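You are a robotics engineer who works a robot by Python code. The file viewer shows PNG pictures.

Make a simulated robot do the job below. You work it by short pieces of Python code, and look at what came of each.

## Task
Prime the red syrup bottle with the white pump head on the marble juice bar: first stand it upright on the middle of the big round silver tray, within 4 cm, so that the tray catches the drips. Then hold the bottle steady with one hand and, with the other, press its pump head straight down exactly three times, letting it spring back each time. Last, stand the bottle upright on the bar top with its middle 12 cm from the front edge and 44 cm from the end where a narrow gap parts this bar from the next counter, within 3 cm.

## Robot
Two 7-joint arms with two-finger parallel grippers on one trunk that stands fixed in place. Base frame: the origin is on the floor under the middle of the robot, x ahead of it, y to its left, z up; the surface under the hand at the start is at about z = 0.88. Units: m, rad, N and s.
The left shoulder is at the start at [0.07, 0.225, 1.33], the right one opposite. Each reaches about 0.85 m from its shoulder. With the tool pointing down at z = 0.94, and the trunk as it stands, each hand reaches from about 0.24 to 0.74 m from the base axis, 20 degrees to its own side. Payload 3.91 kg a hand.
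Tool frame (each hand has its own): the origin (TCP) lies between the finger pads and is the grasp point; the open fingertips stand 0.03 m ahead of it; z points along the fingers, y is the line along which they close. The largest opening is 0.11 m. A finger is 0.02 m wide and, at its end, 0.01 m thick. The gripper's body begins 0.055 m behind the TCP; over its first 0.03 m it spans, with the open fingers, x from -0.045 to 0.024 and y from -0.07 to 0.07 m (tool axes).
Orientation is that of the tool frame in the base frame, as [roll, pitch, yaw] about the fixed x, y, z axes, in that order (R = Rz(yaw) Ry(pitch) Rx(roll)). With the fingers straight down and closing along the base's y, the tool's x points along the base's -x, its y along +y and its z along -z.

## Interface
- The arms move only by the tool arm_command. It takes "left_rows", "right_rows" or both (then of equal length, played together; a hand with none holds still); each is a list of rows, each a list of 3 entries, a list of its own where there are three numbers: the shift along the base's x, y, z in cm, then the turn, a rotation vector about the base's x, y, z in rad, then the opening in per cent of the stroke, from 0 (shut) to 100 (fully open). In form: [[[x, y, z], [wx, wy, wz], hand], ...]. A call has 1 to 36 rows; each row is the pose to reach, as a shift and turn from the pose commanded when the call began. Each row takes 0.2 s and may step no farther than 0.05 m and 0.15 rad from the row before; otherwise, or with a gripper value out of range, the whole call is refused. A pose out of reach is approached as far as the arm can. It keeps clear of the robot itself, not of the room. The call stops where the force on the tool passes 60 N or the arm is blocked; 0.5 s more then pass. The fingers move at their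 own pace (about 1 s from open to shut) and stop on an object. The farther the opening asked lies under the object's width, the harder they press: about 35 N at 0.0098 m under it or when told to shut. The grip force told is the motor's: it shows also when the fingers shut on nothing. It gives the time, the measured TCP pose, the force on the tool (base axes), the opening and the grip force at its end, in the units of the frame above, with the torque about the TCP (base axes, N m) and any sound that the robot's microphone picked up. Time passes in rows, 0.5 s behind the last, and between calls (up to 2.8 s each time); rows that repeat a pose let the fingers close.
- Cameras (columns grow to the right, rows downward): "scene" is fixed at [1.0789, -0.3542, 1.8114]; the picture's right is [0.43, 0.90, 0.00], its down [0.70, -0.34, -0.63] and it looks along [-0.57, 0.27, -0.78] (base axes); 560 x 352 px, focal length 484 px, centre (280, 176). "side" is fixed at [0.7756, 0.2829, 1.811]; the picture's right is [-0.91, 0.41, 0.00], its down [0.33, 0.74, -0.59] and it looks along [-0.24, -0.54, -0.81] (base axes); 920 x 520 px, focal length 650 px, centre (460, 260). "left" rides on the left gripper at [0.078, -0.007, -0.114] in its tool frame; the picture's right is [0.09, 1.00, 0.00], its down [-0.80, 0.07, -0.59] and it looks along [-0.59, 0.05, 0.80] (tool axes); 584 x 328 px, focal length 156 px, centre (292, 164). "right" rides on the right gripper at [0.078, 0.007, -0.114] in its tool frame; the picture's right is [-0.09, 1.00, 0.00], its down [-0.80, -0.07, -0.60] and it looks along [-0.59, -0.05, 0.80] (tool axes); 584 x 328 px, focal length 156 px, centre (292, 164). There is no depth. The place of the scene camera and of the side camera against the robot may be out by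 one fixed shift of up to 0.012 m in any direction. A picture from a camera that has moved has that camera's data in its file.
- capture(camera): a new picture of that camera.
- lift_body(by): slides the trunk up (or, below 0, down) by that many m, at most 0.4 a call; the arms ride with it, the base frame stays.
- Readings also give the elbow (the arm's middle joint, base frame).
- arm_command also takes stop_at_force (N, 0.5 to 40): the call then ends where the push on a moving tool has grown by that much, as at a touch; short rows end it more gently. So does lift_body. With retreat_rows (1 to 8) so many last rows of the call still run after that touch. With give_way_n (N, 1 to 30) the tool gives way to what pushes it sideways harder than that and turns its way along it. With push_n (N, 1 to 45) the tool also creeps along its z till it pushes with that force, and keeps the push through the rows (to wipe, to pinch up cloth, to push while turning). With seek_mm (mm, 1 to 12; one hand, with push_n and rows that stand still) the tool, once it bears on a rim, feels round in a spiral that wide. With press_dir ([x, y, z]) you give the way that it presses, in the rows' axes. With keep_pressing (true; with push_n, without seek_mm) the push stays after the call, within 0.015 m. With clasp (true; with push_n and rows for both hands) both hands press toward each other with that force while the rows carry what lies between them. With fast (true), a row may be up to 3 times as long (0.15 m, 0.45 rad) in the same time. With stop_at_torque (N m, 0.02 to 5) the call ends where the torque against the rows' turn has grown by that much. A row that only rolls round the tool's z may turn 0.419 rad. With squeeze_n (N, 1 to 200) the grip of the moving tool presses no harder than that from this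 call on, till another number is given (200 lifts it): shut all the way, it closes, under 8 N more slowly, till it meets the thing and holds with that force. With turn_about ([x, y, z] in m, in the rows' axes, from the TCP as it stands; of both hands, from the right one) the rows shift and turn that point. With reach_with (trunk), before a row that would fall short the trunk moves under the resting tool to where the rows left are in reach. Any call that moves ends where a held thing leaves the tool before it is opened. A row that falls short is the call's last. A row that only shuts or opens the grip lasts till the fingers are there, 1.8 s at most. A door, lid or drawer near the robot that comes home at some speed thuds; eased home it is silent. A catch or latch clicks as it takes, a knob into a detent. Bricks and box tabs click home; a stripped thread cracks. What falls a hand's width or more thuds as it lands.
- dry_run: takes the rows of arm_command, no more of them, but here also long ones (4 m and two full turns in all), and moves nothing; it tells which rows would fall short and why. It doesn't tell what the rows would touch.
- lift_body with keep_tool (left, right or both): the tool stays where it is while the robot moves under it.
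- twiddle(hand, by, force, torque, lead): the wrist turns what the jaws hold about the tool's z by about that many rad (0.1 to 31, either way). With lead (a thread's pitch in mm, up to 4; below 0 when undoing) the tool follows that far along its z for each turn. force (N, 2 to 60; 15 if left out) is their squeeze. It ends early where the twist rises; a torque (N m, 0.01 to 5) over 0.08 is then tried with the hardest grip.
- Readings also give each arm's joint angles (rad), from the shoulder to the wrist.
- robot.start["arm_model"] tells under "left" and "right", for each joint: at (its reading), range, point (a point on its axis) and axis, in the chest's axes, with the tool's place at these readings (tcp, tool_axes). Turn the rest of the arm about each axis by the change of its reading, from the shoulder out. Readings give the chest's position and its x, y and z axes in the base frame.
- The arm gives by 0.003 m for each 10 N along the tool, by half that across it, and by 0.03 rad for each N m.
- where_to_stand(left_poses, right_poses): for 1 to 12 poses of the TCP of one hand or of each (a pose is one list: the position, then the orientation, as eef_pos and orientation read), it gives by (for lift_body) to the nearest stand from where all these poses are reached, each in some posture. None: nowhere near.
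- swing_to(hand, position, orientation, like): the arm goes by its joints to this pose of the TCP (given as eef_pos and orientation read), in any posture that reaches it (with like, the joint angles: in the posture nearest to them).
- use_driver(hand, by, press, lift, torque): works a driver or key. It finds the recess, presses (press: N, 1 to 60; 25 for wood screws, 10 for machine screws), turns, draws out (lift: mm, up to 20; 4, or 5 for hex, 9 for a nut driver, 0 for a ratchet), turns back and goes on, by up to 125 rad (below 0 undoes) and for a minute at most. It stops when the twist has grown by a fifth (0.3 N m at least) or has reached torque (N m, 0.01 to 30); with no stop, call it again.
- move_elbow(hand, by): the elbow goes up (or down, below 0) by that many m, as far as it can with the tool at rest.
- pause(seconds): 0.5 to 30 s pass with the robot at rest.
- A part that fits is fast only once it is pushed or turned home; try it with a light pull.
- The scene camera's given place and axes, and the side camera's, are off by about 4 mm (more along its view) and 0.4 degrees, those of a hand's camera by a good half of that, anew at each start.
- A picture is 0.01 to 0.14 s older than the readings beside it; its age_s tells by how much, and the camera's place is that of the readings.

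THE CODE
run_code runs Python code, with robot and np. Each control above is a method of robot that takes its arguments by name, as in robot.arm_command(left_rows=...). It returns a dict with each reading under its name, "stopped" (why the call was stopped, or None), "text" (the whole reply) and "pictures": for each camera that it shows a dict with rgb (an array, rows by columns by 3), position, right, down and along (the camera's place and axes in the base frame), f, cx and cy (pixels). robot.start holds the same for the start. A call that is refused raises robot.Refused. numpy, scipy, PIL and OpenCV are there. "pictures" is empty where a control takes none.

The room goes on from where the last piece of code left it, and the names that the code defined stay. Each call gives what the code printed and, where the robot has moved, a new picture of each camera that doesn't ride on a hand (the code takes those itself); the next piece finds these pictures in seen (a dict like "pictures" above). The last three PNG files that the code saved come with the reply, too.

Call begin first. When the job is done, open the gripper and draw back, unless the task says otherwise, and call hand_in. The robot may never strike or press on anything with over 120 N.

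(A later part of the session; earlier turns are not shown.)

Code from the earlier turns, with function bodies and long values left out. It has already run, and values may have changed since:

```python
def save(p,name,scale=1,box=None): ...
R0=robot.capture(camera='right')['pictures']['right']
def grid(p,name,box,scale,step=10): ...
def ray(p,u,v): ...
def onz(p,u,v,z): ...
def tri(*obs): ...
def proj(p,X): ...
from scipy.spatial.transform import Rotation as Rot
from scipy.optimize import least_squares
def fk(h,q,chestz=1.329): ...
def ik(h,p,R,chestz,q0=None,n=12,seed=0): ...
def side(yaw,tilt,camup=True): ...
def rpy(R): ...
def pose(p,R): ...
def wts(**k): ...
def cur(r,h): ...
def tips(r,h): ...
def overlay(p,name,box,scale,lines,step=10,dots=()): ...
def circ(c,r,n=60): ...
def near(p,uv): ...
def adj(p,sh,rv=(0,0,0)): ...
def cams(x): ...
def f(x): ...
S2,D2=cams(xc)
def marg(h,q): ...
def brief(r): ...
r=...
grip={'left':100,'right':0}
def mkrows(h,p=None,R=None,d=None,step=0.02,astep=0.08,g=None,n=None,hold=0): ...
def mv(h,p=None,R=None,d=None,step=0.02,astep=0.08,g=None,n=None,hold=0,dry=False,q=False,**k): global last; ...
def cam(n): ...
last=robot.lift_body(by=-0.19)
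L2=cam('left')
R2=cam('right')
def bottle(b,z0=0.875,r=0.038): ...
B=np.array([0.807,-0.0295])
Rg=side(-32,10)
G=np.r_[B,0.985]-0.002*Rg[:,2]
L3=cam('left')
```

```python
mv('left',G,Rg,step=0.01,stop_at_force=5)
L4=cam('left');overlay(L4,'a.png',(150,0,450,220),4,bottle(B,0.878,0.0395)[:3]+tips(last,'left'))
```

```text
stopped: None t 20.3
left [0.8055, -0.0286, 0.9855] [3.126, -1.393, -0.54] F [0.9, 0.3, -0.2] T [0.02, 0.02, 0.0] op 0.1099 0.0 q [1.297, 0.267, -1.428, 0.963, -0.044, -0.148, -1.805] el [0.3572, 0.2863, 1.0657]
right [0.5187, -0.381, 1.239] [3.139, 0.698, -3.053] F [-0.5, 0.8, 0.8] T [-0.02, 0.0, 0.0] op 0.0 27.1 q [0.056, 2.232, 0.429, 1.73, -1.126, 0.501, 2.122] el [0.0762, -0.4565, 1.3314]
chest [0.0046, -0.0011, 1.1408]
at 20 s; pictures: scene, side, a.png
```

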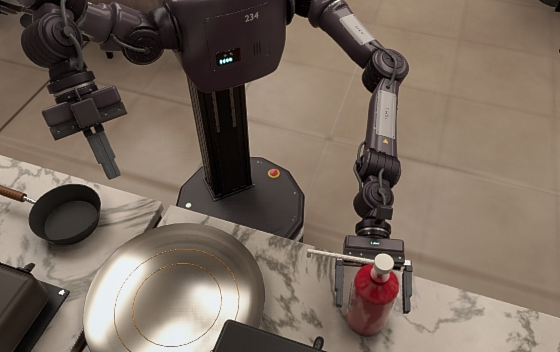

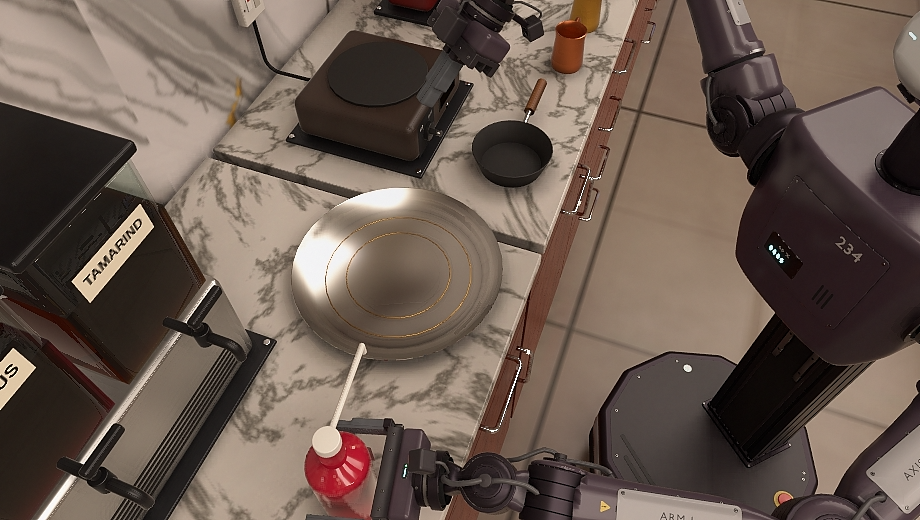

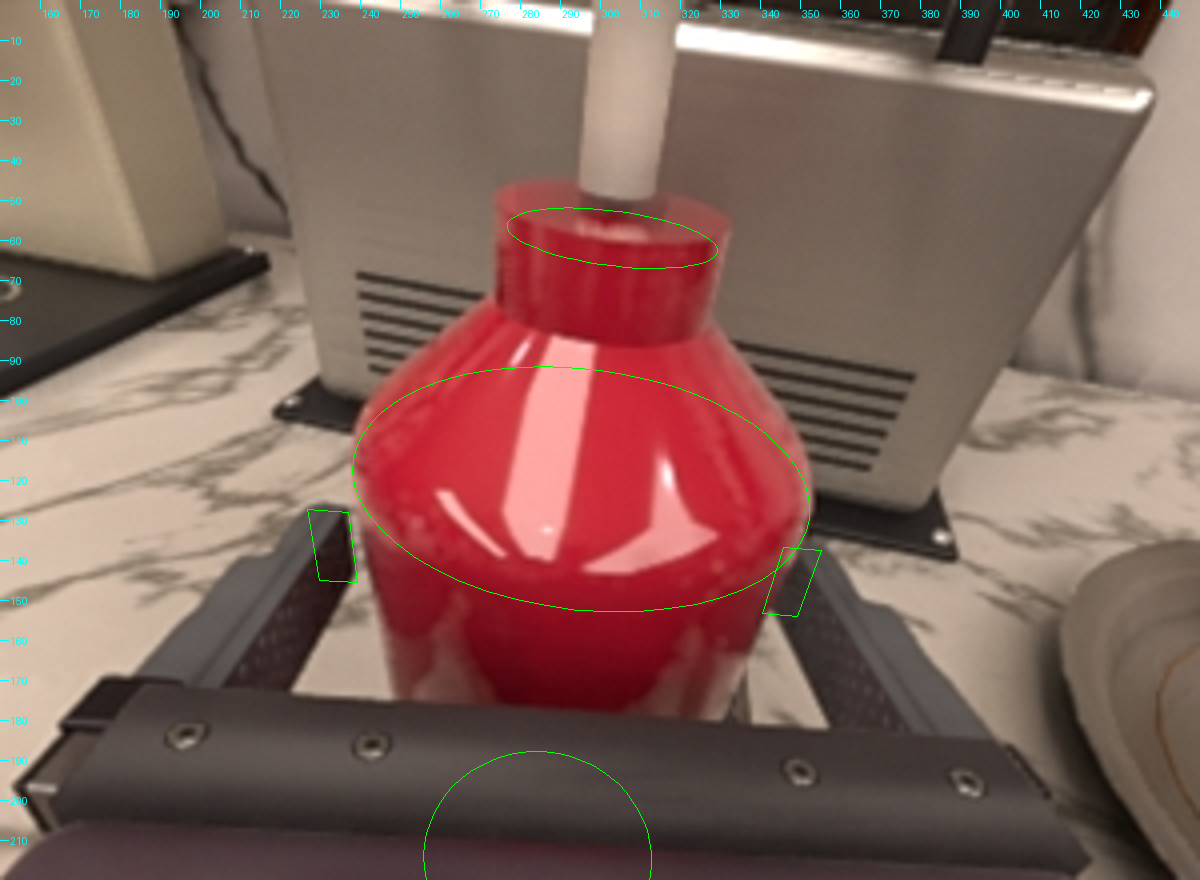

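```python
Z=[[0,0,0],[0,0,0]]
last=robot.arm_command(left_rows=[Z+[g] for g in (90,82,76,72,68,62,55,50,50,50)]);grip['left']=50;brief(last)
gp,gR=cur(last,'left')
mv('left',d=[0,0,0.02],step=0.005,hold=3)
L5=cam('left');overlay(L5,'a.png',(150,0,450,220),4,bottle(B,0.898,0.0395)[:3])
```

```text
stopped: None t 23.9
left [0.8053, -0.0289, 0.9851] [3.138, -1.394, -0.551] F [0.0, 1.1, -1.2] T [-0.07, -0.08, -0.01] op 0.079 34.0 q [1.297, 0.269, -1.429, 0.967, -0.042, -0.15, -1.806] el [0.355, 0.2867, 1.0645]
right [0.5189, -0.3801, 1.2394] [3.139, 0.698, -3.053] F [0.5, 0.7, 0.9] T [-0.01, 0.02, 0.0] op 0.0 26.6 q [0.058, 2.231, 0.429, 1.73, -1.126, 0.501, 2.122] el [0.0762, -0.4565, 1.3314]
chest [0.0066, -0.0011, 1.1412]
stopped: None t 25.4
left [0.8074, -0.0279, 1.0076] [-3.134, -1.397, -0.559] F [1.2, 0.0, -11.6] T [0.02, 0.0, 0.0] op 0.079 34.7 q [1.328, 0.283, -1.415, 0.995, -0.079, -0.168, -1.792] el [0.3551, 0.2878, 1.0756]
right [0.52, -0.3808, 1.2387] [3.139, 0.698, -3.053] F [1.1, -0.8, -0.9] T [0.0, 0.0, 0.02] op 0.0 27.2 q [0.061, 2.231, 0.429, 1.731, -1.127, 0.501, 2.122] el [0.0762, -0.4565, 1.3314]
chest [0.0076, -0.002, 1.1407]
at 25 s; pictures: scene, side, a.png
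```

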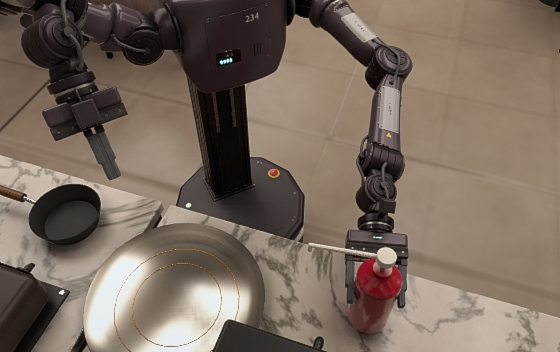

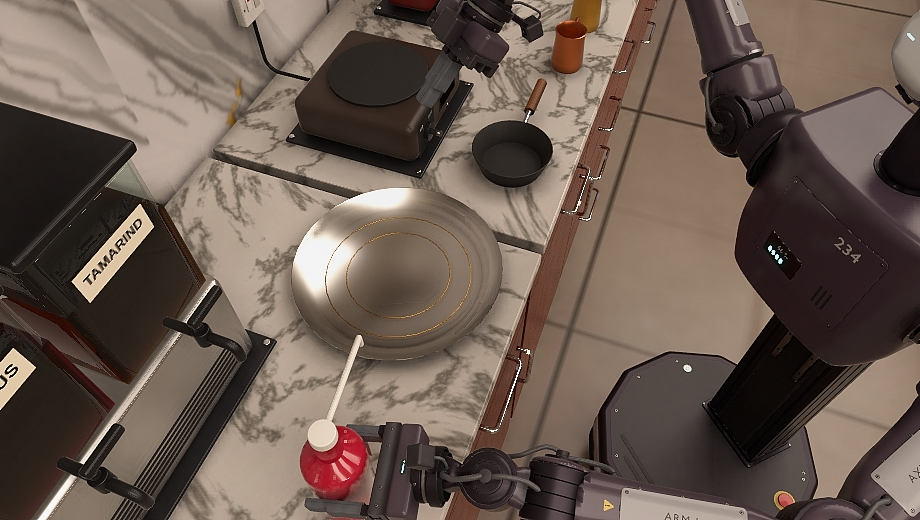

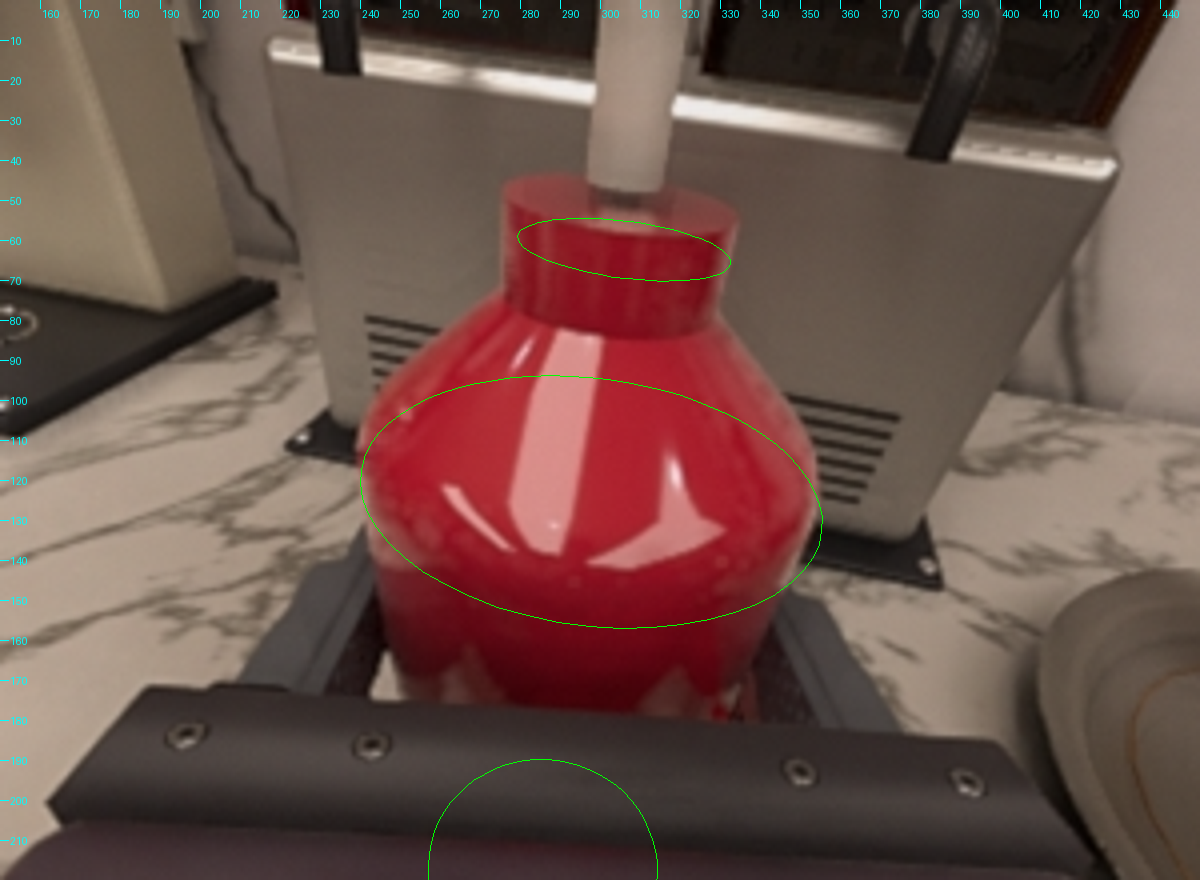

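```python
def fitc(obs,x0):
    def f(x):
        r=[]
        for p,pts in obs:
            for u,v in pts: r.append(np.linalg.norm(onz(p,u,v,x[2])[:2]-x[:2])-x[3])
        return np.array(r)*1000
    s=least_squares(f,x0);return s.x,np.abs(s.fun).max()
sd=lambda pts:[(190+x/3.5,140+y/3.5) for x,y in pts]
sc=lambda pts:[(70+x/5,190+y/5) for x,y in pts]
rimD=sd([(740,166),(1095,455),(355,485),(720,771),(562,203),(1055,318),(950,710),(450,684)])
rimS=sc([(590,165),(974,520),(66,650),(370,212),(948,693),(225,303),(855,278)])
print('rim',fitc([(D2,rimD),(S2,rimS)],[0.61,-0.36,0.9,0.18]))
inD=sd([(735,324),(911,465),(548,480),(722,622)]);inS=sc([(565,368),(759,545),(314,605),(505,783)])
print('inner',fitc([(D2,inD),(S2,inS)],[0.61,-0.36,0.88,0.09]))
ouD=sd([(742,271),(983,465),(475,490),(715,689)]);ouS=sc([(578,297),(846,545),(222,615)])
print('outer',fitc([(D2,ouD),(S2,ouS)],[0.61,-0.36,0.88,0.12]))
rim=fitc([(D2,rimD),(S2,rimS)],[0.61,-0.36,0.9,0.18])[0]
overlay(L3,'a.png',(370,90,584,260),5,[circ(rim[:3],rim[3])],dots=[rim[:3]])
overlay(R0,'b.png',(220,50,350,190),7,[circ(rim[:3],rim[3])],dots=[rim[:3],[0.365,-0.294,0.875]])
```

```text
rim (array([ 0.61 , -0.36 ,  0.899,  0.181]), np.float64(3.984928264683274))
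inner (array([ 0.611, -0.358,  0.88 ,  0.09 ]), np.float64(0.8137188264329132))
outer (array([ 0.611, -0.359,  0.88 ,  0.126]), np.float64(1.055179017062549))
at 25 s; pictures: a.png, b.png
```

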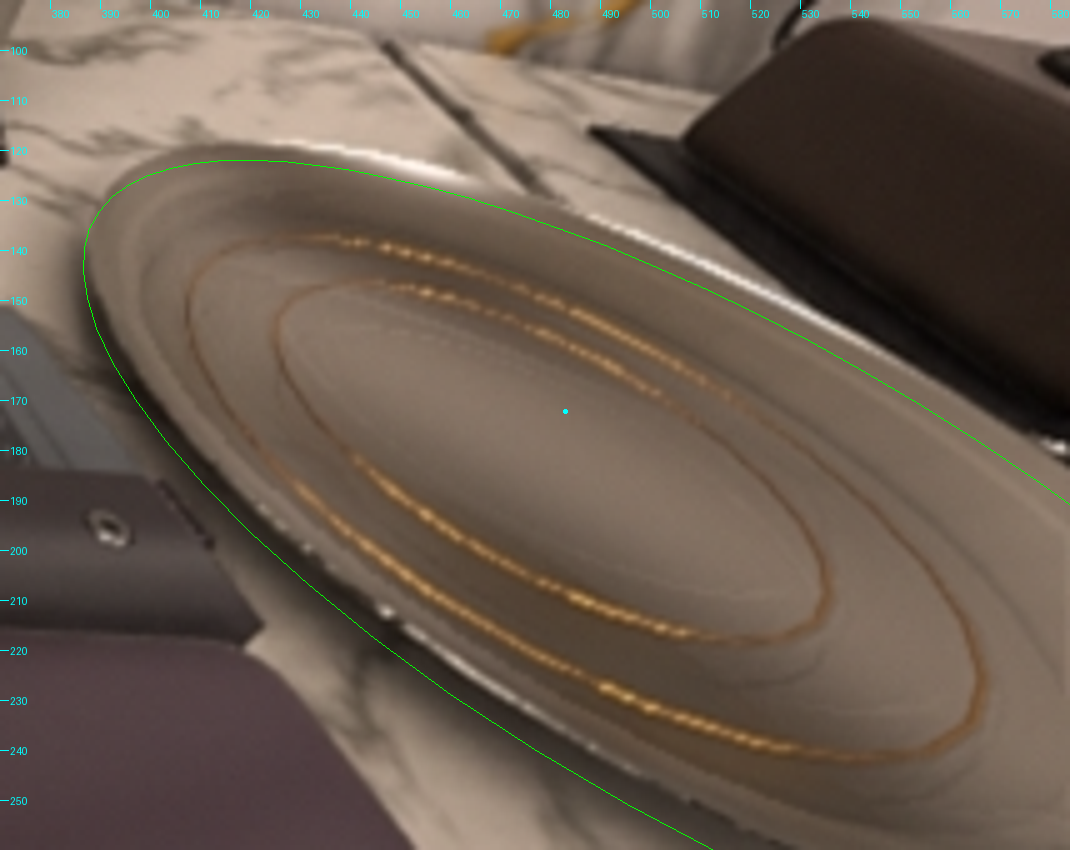

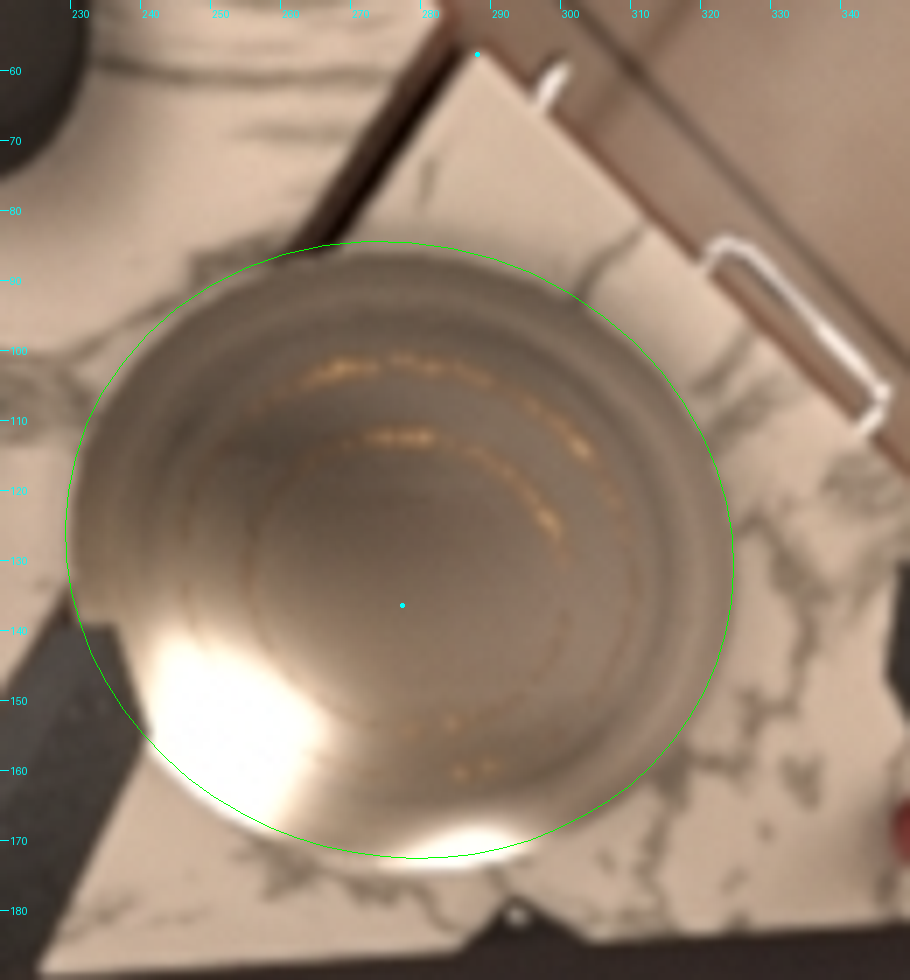

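```python
C=np.array([0.612,-0.359]);Rt=side(-58,10)
mv('left',np.r_[gp[:2],1.045],Rg,step=0.008,q=True)
tp=np.r_[C-0.006*Rt[:2,2],1.045]
t=mv('left',tp,Rt,dry=True,step=0.012)
if 'every row' in t: mv('left',tp,Rt,step=0.012,hold=2)
L6=cam('left');save(L6,'l.png',2)
```

```text
every row is in reach
stopped: None t 34.4
left [0.6079, -0.3555, 1.0462] [3.127, -1.397, -0.995] F [-0.5, 0.3, -10.6] T [0.01, 0.0, -0.02] op 0.079 34.5 q [1.382, -0.243, -1.459, 0.955, -0.147, -0.211, -1.782] el [0.3521, 0.1323, 1.091]
right [0.5195, -0.3813, 1.2387] [3.139, 0.698, -3.053] F [-0.3, -0.4, 0.0] T [-0.01, -0.01, 0.01] op 0.0 27.2 q [0.056, 2.236, 0.433, 1.731, -1.126, 0.501, 2.128] el [0.0772, -0.4566, 1.3348]
chest [0.0056, -0.0039, 1.142]
at 34 s; pictures: scene, side, l.png
```

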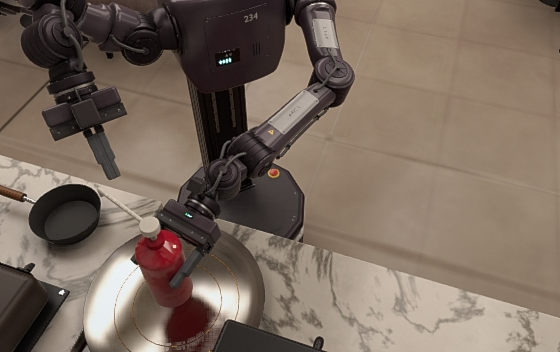

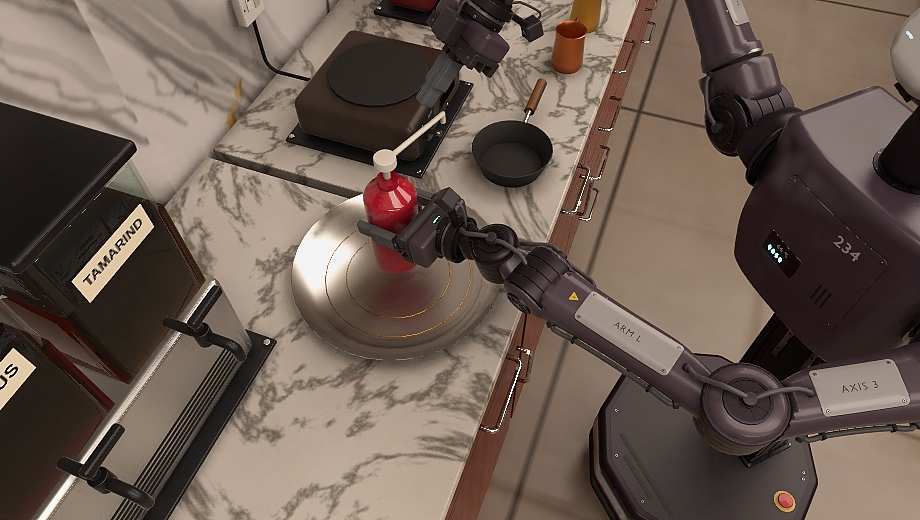

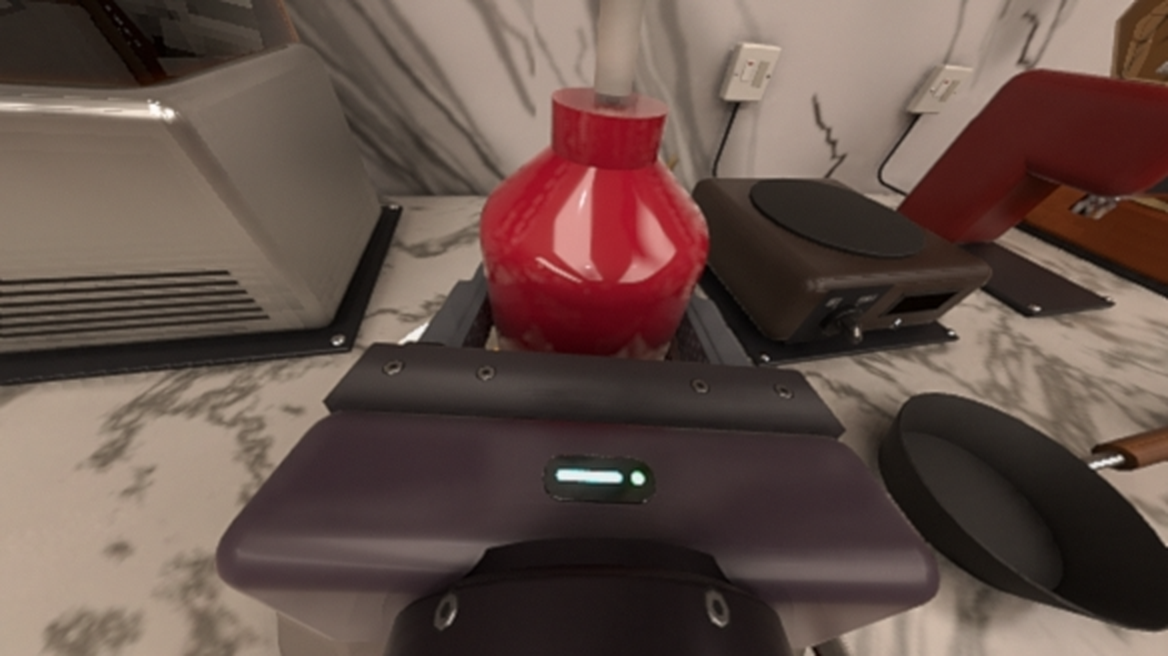

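```python
mv('left',np.r_[tp[:2]+[0.001,-0.001],1.005],Rt,step=0.008,hold=2)
mv('left',d=[0,0,-0.024],step=0.0012,stop_at_force=8)
last=robot.pause(seconds=1);brief(last)
```

```text
stopped: None t 36.5
left [0.6109, -0.3536, 1.0042] [3.127, -1.397, -0.995] F [0.6, 0.2, -10.0] T [0.03, 0.01, 0.0] op 0.079 34.4 q [1.316, -0.253, -1.513, 0.911, -0.07, -0.176, -1.815] el [0.3494, 0.1333, 1.0696]
right [0.5196, -0.3812, 1.2387] [3.139, 0.698, -3.053] F [-0.3, -0.4, -0.1] T [0.01, 0.02, -0.03] op 0.0 27.2 q [0.056, 2.236, 0.433, 1.731, -1.126, 0.501, 2.128] el [0.0772, -0.4566, 1.3348]
chest [0.0057, -0.0039, 1.142]
stopped: stopped in row 17 (left hand): the force on the tool changed by as much as was asked; the commanded pose now lies on the row's line, as far along as the tool got t 40.3
left [0.6102, -0.3536, 0.989] [-3.14, -1.398, -1.021] F [0.2, -0.2, -6.4] T [0.1, 0.1, 0.02] op 0.079 34.4 q [1.295, -0.26, -1.532, 0.885, -0.047, -0.148, -1.829] el [0.3441, 0.1278, 1.0635]
right [0.5192, -0.3817, 1.2393] [3.138, 0.698, -3.055] F [1.0, -0.9, 0.0] T [-0.01, -0.02, 0.01] op 0.0 27.1 q [0.056, 2.234, 0.433, 1.731, -1.126, 0.501, 2.128] el [0.0787, -0.4588, 1.3319]
chest [0.0051, -0.0035, 1.142]
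stopped: None t 41.3
left [0.6099, -0.3537, 0.9891] [-3.125, -1.398, -1.036] F [2.0, 0.5, -6.1] T [0.14, 0.02, -0.04] op 0.079 34.6 q [1.295, -0.26, -1.534, 0.887, -0.045, -0.152, -1.831] el [0.341, 0.1315, 1.0636]
right [0.5194, -0.3814, 1.2394] [3.139, 0.698, -3.053] F [0.6, 0.6, -0.5] T [-0.01, -0.02, 0.0] op 0.0 27.3 q [0.056, 2.234, 0.433, 1.731, -1.126, 0.501, 2.128] el [0.0787, -0.4588, 1.3319]
chest [0.0053, -0.0034, 1.1421]
at 41 s; pictures: scene, side
```

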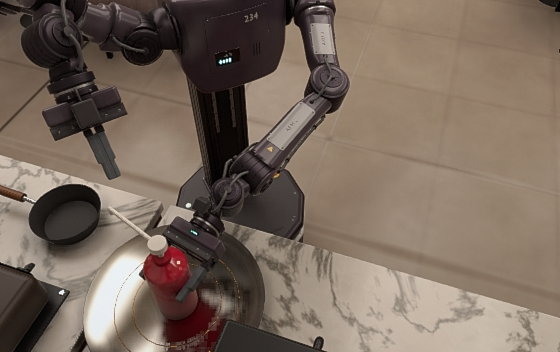

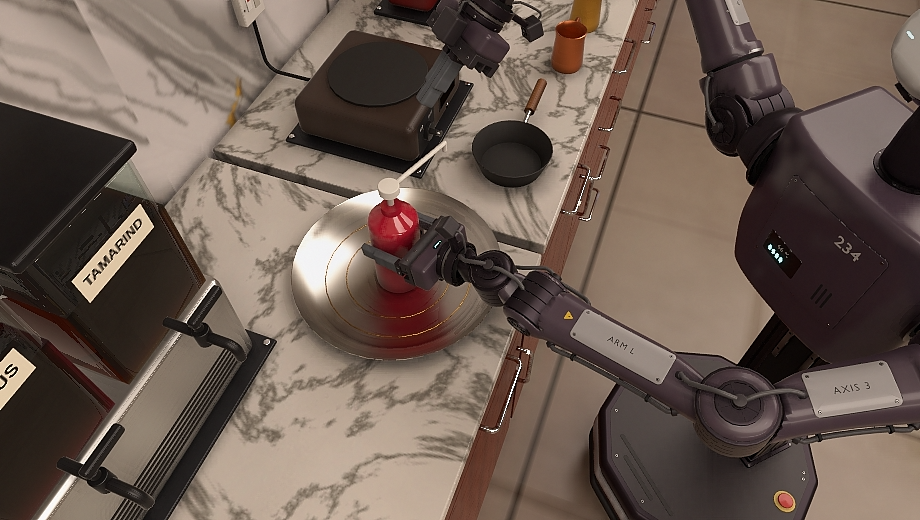

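```python
mv('left',d=[0,0,-0.001],n=2,hold=3)
last=robot.arm_command(left_rows=[Z+[g] for g in (60,68,74,80,90,100,100,100)]);grip['left']=100
last=robot.pause(seconds=2);brief(last)
Sn,Dn=cam('scene'),cam('side')
def fix(p,ref): 
    q=dict(ref);q['rgb']=p['rgb'];return q
overlay(fix(Sn,S2),'a.png',(80,190,280,352),5,bottle(C,0.881,0.0395)+[circ(rim[:3],rim[3])])
overlay(fix(Dn,D2),'b.png',(320,130,480,320),6,bottle(C,0.881,0.0395)+[circ(rim[:3],rim[3])])
```

```text
stopped: None t 42.3
left [0.6099, -0.3539, 0.989] [-3.137, -1.396, -1.022] F [1.0, 0.0, -6.6] T [0.13, 0.11, -0.01] op 0.079 34.0 q [1.295, -0.26, -1.532, 0.885, -0.049, -0.148, -1.829] el [0.3454, 0.1276, 1.0634]
right [0.5192, -0.3816, 1.2395] [3.138, 0.698, -3.053] F [-0.4, -0.3, 0.9] T [0.0, 0.02, -0.02] op 0.0 27.4 q [0.056, 2.234, 0.433, 1.731, -1.126, 0.501, 2.128] el [0.0753, -0.4556, 1.3372]
chest [0.0051, -0.0035, 1.142]
stopped: None t 48.1
left [0.6099, -0.3534, 0.9894] [3.128, -1.396, -1.011] F [-0.2, -0.2, 0.1] T [0.0, 0.02, 0.0] op 0.1097 0.0 q [1.295, -0.262, -1.532, 0.878, -0.051, -0.145, -1.826] el [0.3454, 0.1276, 1.0634]
right [0.5188, -0.3813, 1.2398] [3.139, 0.698, -3.053] F [-0.4, -0.1, -0.3] T [-0.01, 0.02, 0.02] op 0.0 27.6 q [0.052, 2.236, 0.433, 1.73, -1.124, 0.501, 2.126] el [0.0787, -0.4537, 1.3336]
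chest [0.0046, -0.0032, 1.1423]
at 48 s; pictures: scene, side, a.png, b.png
```

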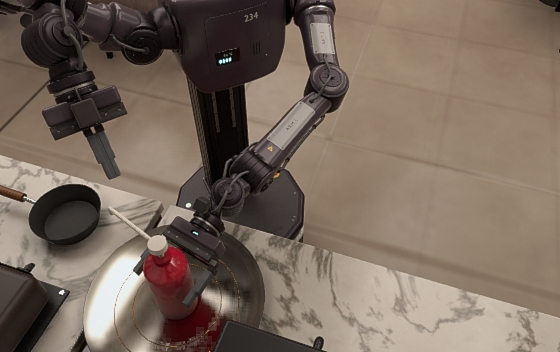

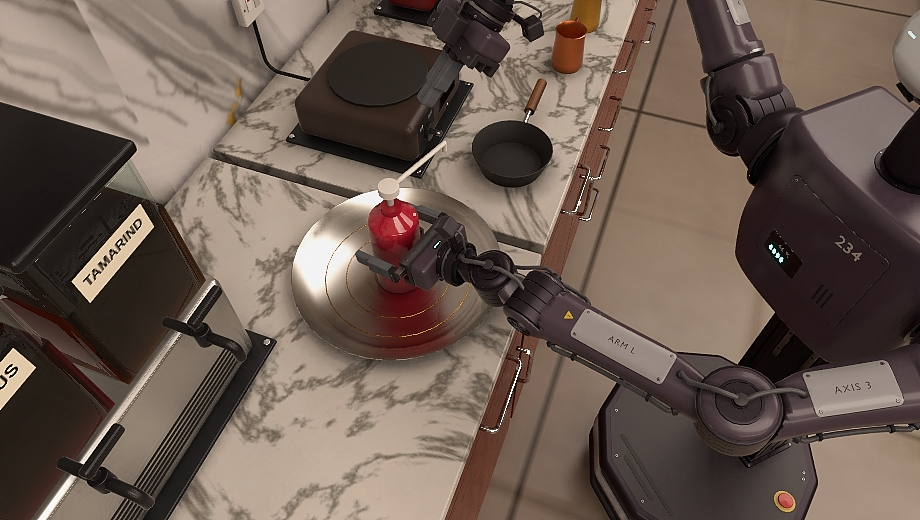

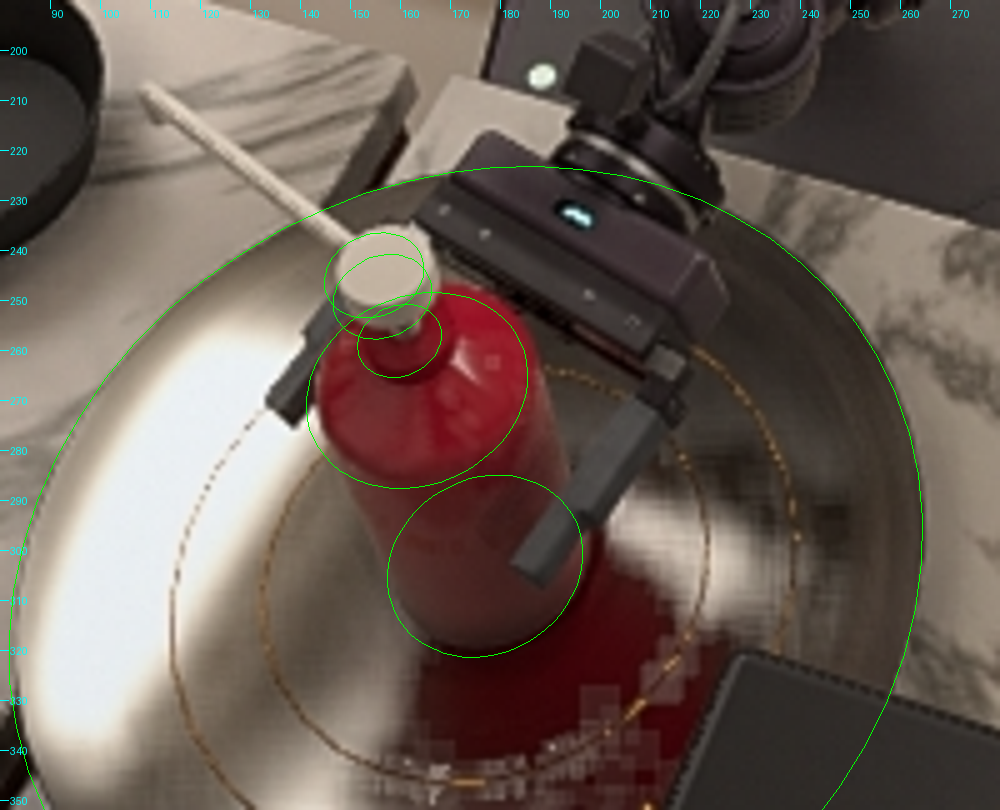

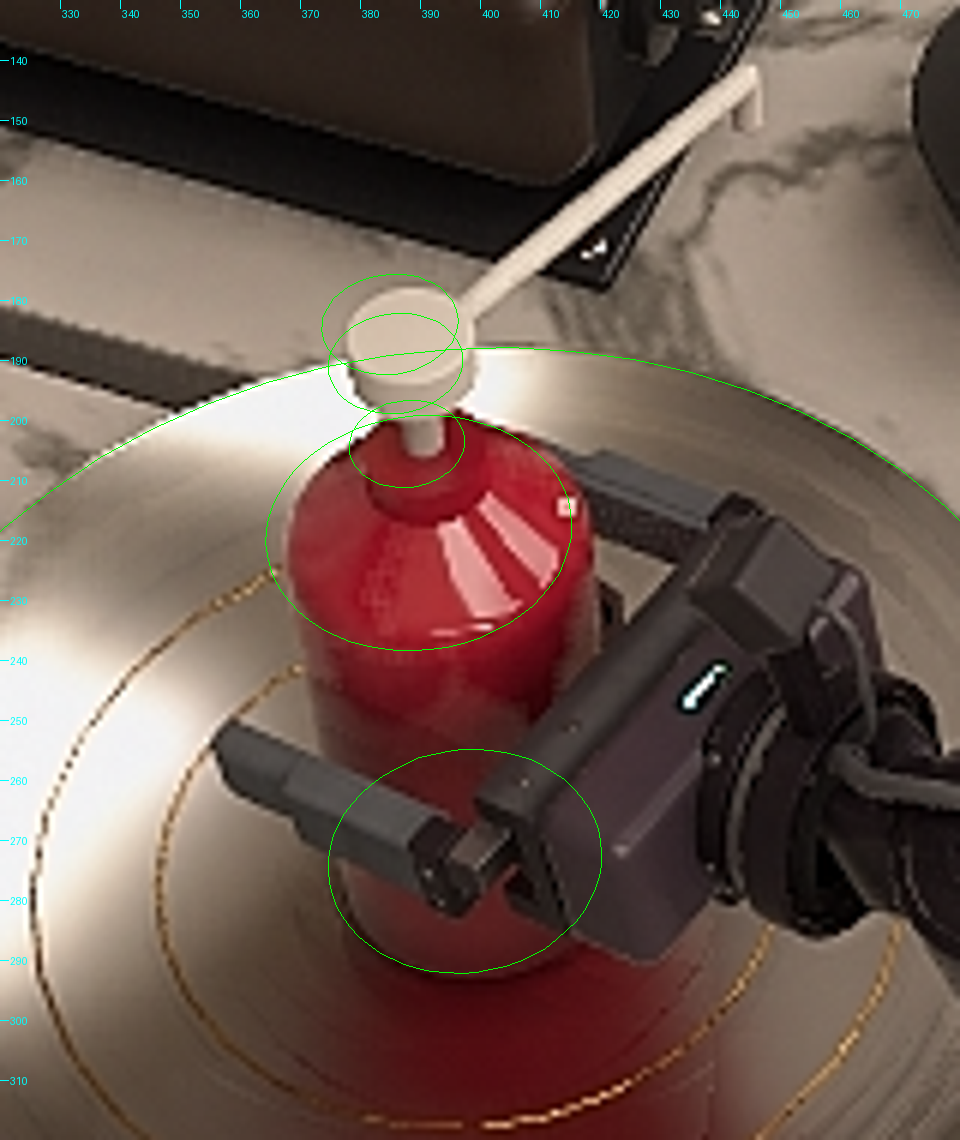

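```python
print('head',tri((S2,156.6,243.3),(D2,388.2,186)));print('spout tip',tri((S2,111,213),(D2,444.7,150.5)))
last=robot.arm_command(left_rows=[Z+[g] for g in (90,82,76,72,68,62,55,50,50,50)]);grip['left']=50;brief(last)
H=tri((S2,156.6,243.3),(D2,388.2,186))[0]
Rp=side(12,66,False)
edge=np.array([0.009,0,0.03])   # lower edge of the shut fingertips, tool frame
def tcp_for(pt): return np.array(pt)-Rp@edge
print(Rp@edge)
for dz in (0.03,0.0,-0.04):
    mv('right',tcp_for(H+[0,0,dz]),Rp,dry=True)
```

```text
head (array([ 0.609, -0.355,  1.105]), [0.0, 0.0])
spout tip (array([ 0.495, -0.411,  1.081]), [0.0007, 0.0007])
stopped: None t 50.8
left [0.6099, -0.3539, 0.9886] [3.14, -1.393, -1.014] F [0.2, -1.6, 1.3] T [-0.05, -0.03, -0.01] op 0.0787 34.8 q [1.293, -0.265, -1.534, 0.878, -0.047, -0.152, -1.827] el [0.3468, 0.127, 1.0656]
right [0.5187, -0.3814, 1.2398] [3.139, 0.698, -3.053] F [0.1, -0.1, -0.5] T [0.01, -0.01, -0.01] op 0.0 27.6 q [0.052, 2.236, 0.433, 1.73, -1.124, 0.501, 2.126] el [0.0787, -0.4537, 1.3336]
chest [0.0045, -0.0033, 1.1423]
[ 0.004  0.001 -0.031]
every row is in reach
every row is in reach
every row is in reach
at 51 s; pictures: scene, side
```

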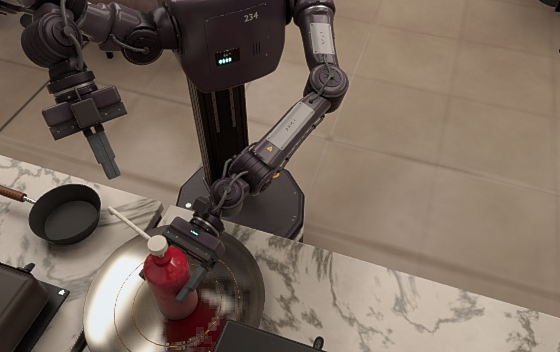

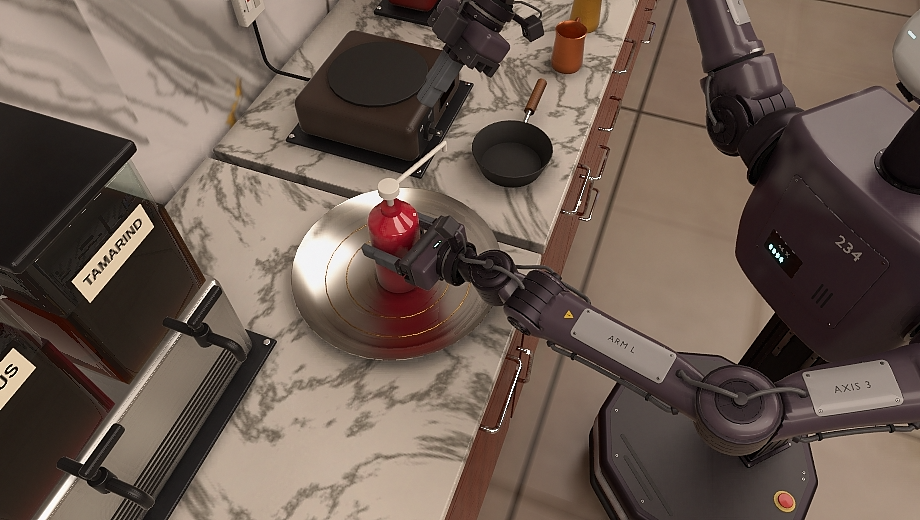

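```python
mv('right',tcp_for(H+[0,0,0.06]),Rp,step=0.012,astep=0.04,q=True)
mv('right',tcp_for(H+[0,0,0.018]),Rp,step=0.006,hold=2,stop_at_force=4)
def look(tag=''):
    global Sn,Dn,Rn,Ln
    Sn,Dn,Rn,Ln=fix(cam('scene'),S2),fix(cam('side'),D2),cam('right'),cam('left')
look()
LL=[circ(H,0.016)]+tips(last,'right')
overlay(Sn,'a.png',(90,170,220,290),7,LL,dots=[H])
overlay(Dn,'b.png',(340,110,470,240),7,LL,dots=[H])
overlay(Rn,'c.png',(200,20,390,200),5,LL,dots=[H])
```

```text
stopped: None t 56.0
left [0.6099, -0.3537, 0.9886] [3.14, -1.393, -1.014] F [-0.1, -0.2, 1.0] T [-0.08, -0.04, 0.06] op 0.0787 34.5 q [1.295, -0.264, -1.534, 0.881, -0.047, -0.155, -1.827] el [0.3468, 0.127, 1.0656]
right [0.6041, -0.3538, 1.152] [-3.139, 0.415, -2.93] F [1.0, 0.8, -1.2] T [-0.02, -0.01, 0.0] op 0.0 27.4 q [-0.51, 2.457, 0.623, 1.356, -1.133, 0.648, 1.955] el [0.2001, -0.4039, 1.3408]
chest [0.0046, -0.0035, 1.1406]
at 56 s; pictures: scene, side, a.png, b.png, c.png
```

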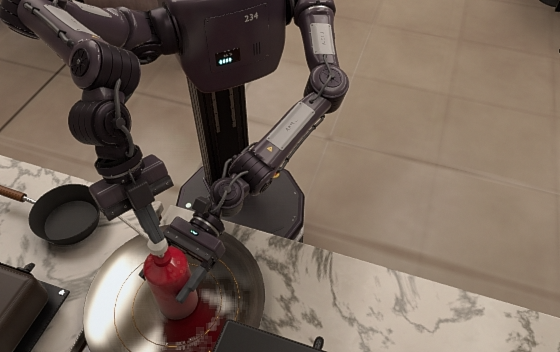

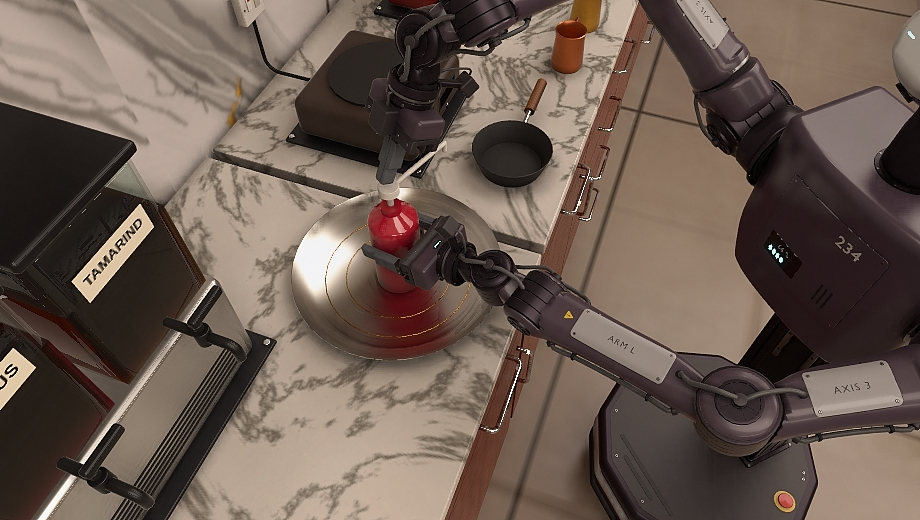

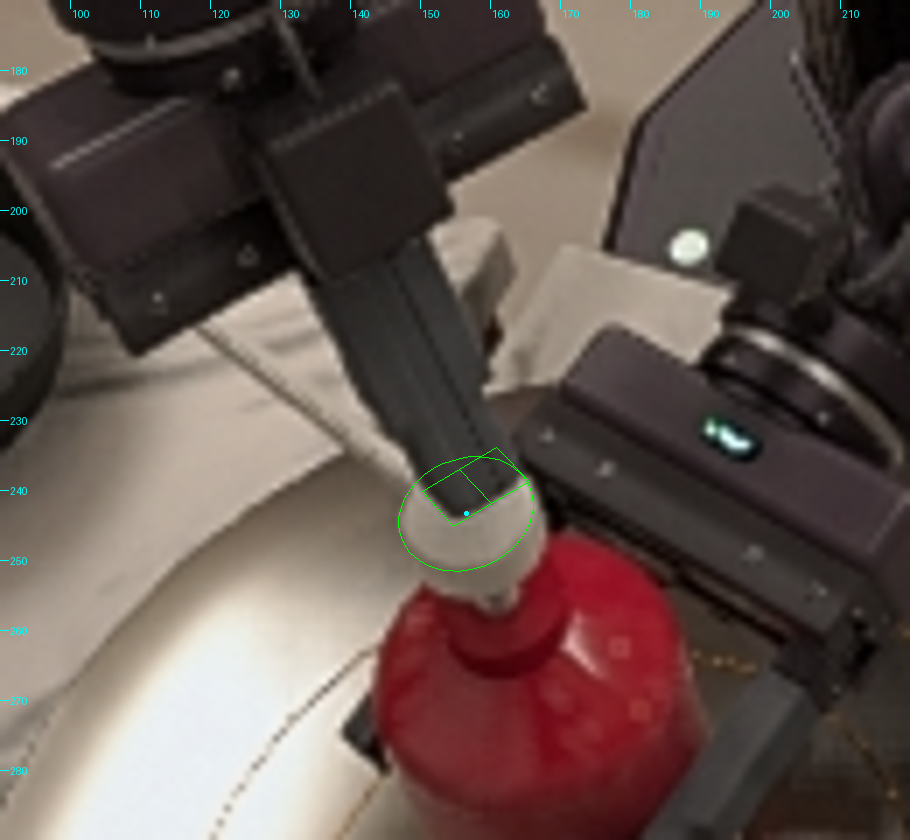

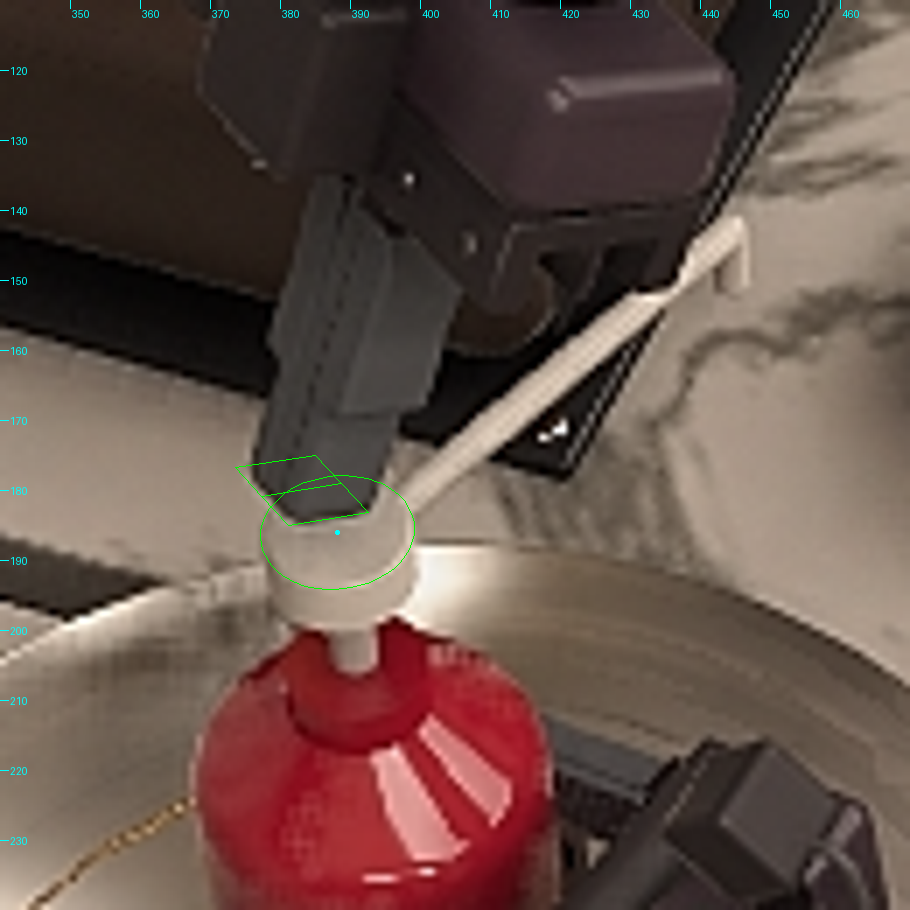

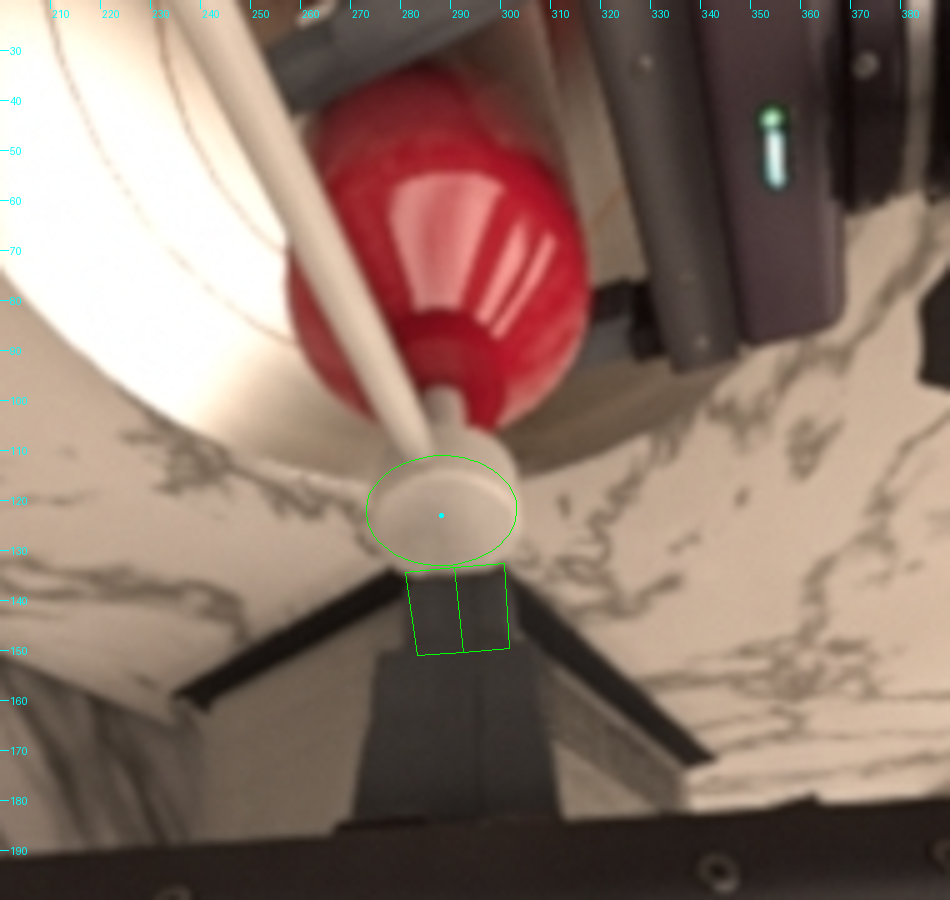

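```python
mv('right',d=[0.0015,-0.0015,-0.008],n=3,hold=3,q=True)
top=cur(last,'right')[0].copy();print(top,last['right_force'])
log=[];cmd=0
def stepdown(dz):
    global cmd
    mv('right',d=[0,0,-dz],n=2,hold=3,q=True);cmd+=dz
    log.append((cmd,last['right_eef_pos'][2],last['right_force'][2]))
    print(round(cmd*1000,1),last['right_eef_pos'],last['right_force'],last['right_torque'],'L',last['left_force'],last['stopped'])
for i in range(9):
    stepdown(0.003)
    if last['right_force'][2]>28 or last['stopped']: break
look()
grid(Sn,'a.png',(90,170,220,290),7);grid(Dn,'b.png',(340,110,470,240),7);save(Ln,'c.png',2)
```

```text
[ 0.606 -0.354  1.145] [-1.6, -1.1, -0.4]
3.0 [0.6059, -0.3543, 1.1406] [-0.4, 1.3, 0.0] [-0.03, -0.01, 0.0] L [-0.7, -0.9, 2.0] None
6.0 [0.6058, -0.3529, 1.14] [-0.1, 0.6, 0.2] [-0.04, 0.02, -0.02] L [-0.1, -1.2, 0.6] None
9.0 [0.6059, -0.3538, 1.1367] [-0.7, 0.6, 2.6] [0.03, 0.01, 0.01] L [0.7, -0.5, 0.0] None
12.0 [0.6052, -0.3544, 1.135] [-1.8, -0.4, 4.4] [0.02, 0.04, -0.02] L [1.2, -0.4, 0.8] None
15.0 [0.6045, -0.3546, 1.133] [0.1, -0.4, 5.5] [0.0, 0.01, 0.01] L [0.6, -0.7, 0.6] None
18.0 [0.6058, -0.3533, 1.131] [-2.1, -2.1, 8.6] [-0.04, -0.01, 0.0] L [2.4, 0.0, -0.2] None
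21.0 [0.606, -0.3542, 1.1285] [-1.4, -0.8, 9.0] [-0.02, 0.02, -0.02] L [2.3, -0.6, 0.2] None
24.0 [0.6065, -0.3538, 1.1271] [-2.4, -0.9, 10.3] [-0.05, 0.08, 0.03] L [3.7, -0.3, 1.0] None
27.0 [0.605, -0.3536, 1.1266] [-1.8, -0.4, 14.0] [0.0, 0.02, -0.02] L [2.1, -0.8, -0.1] None
at 69 s; pictures: scene, side, a.png, b.png, c.png
```

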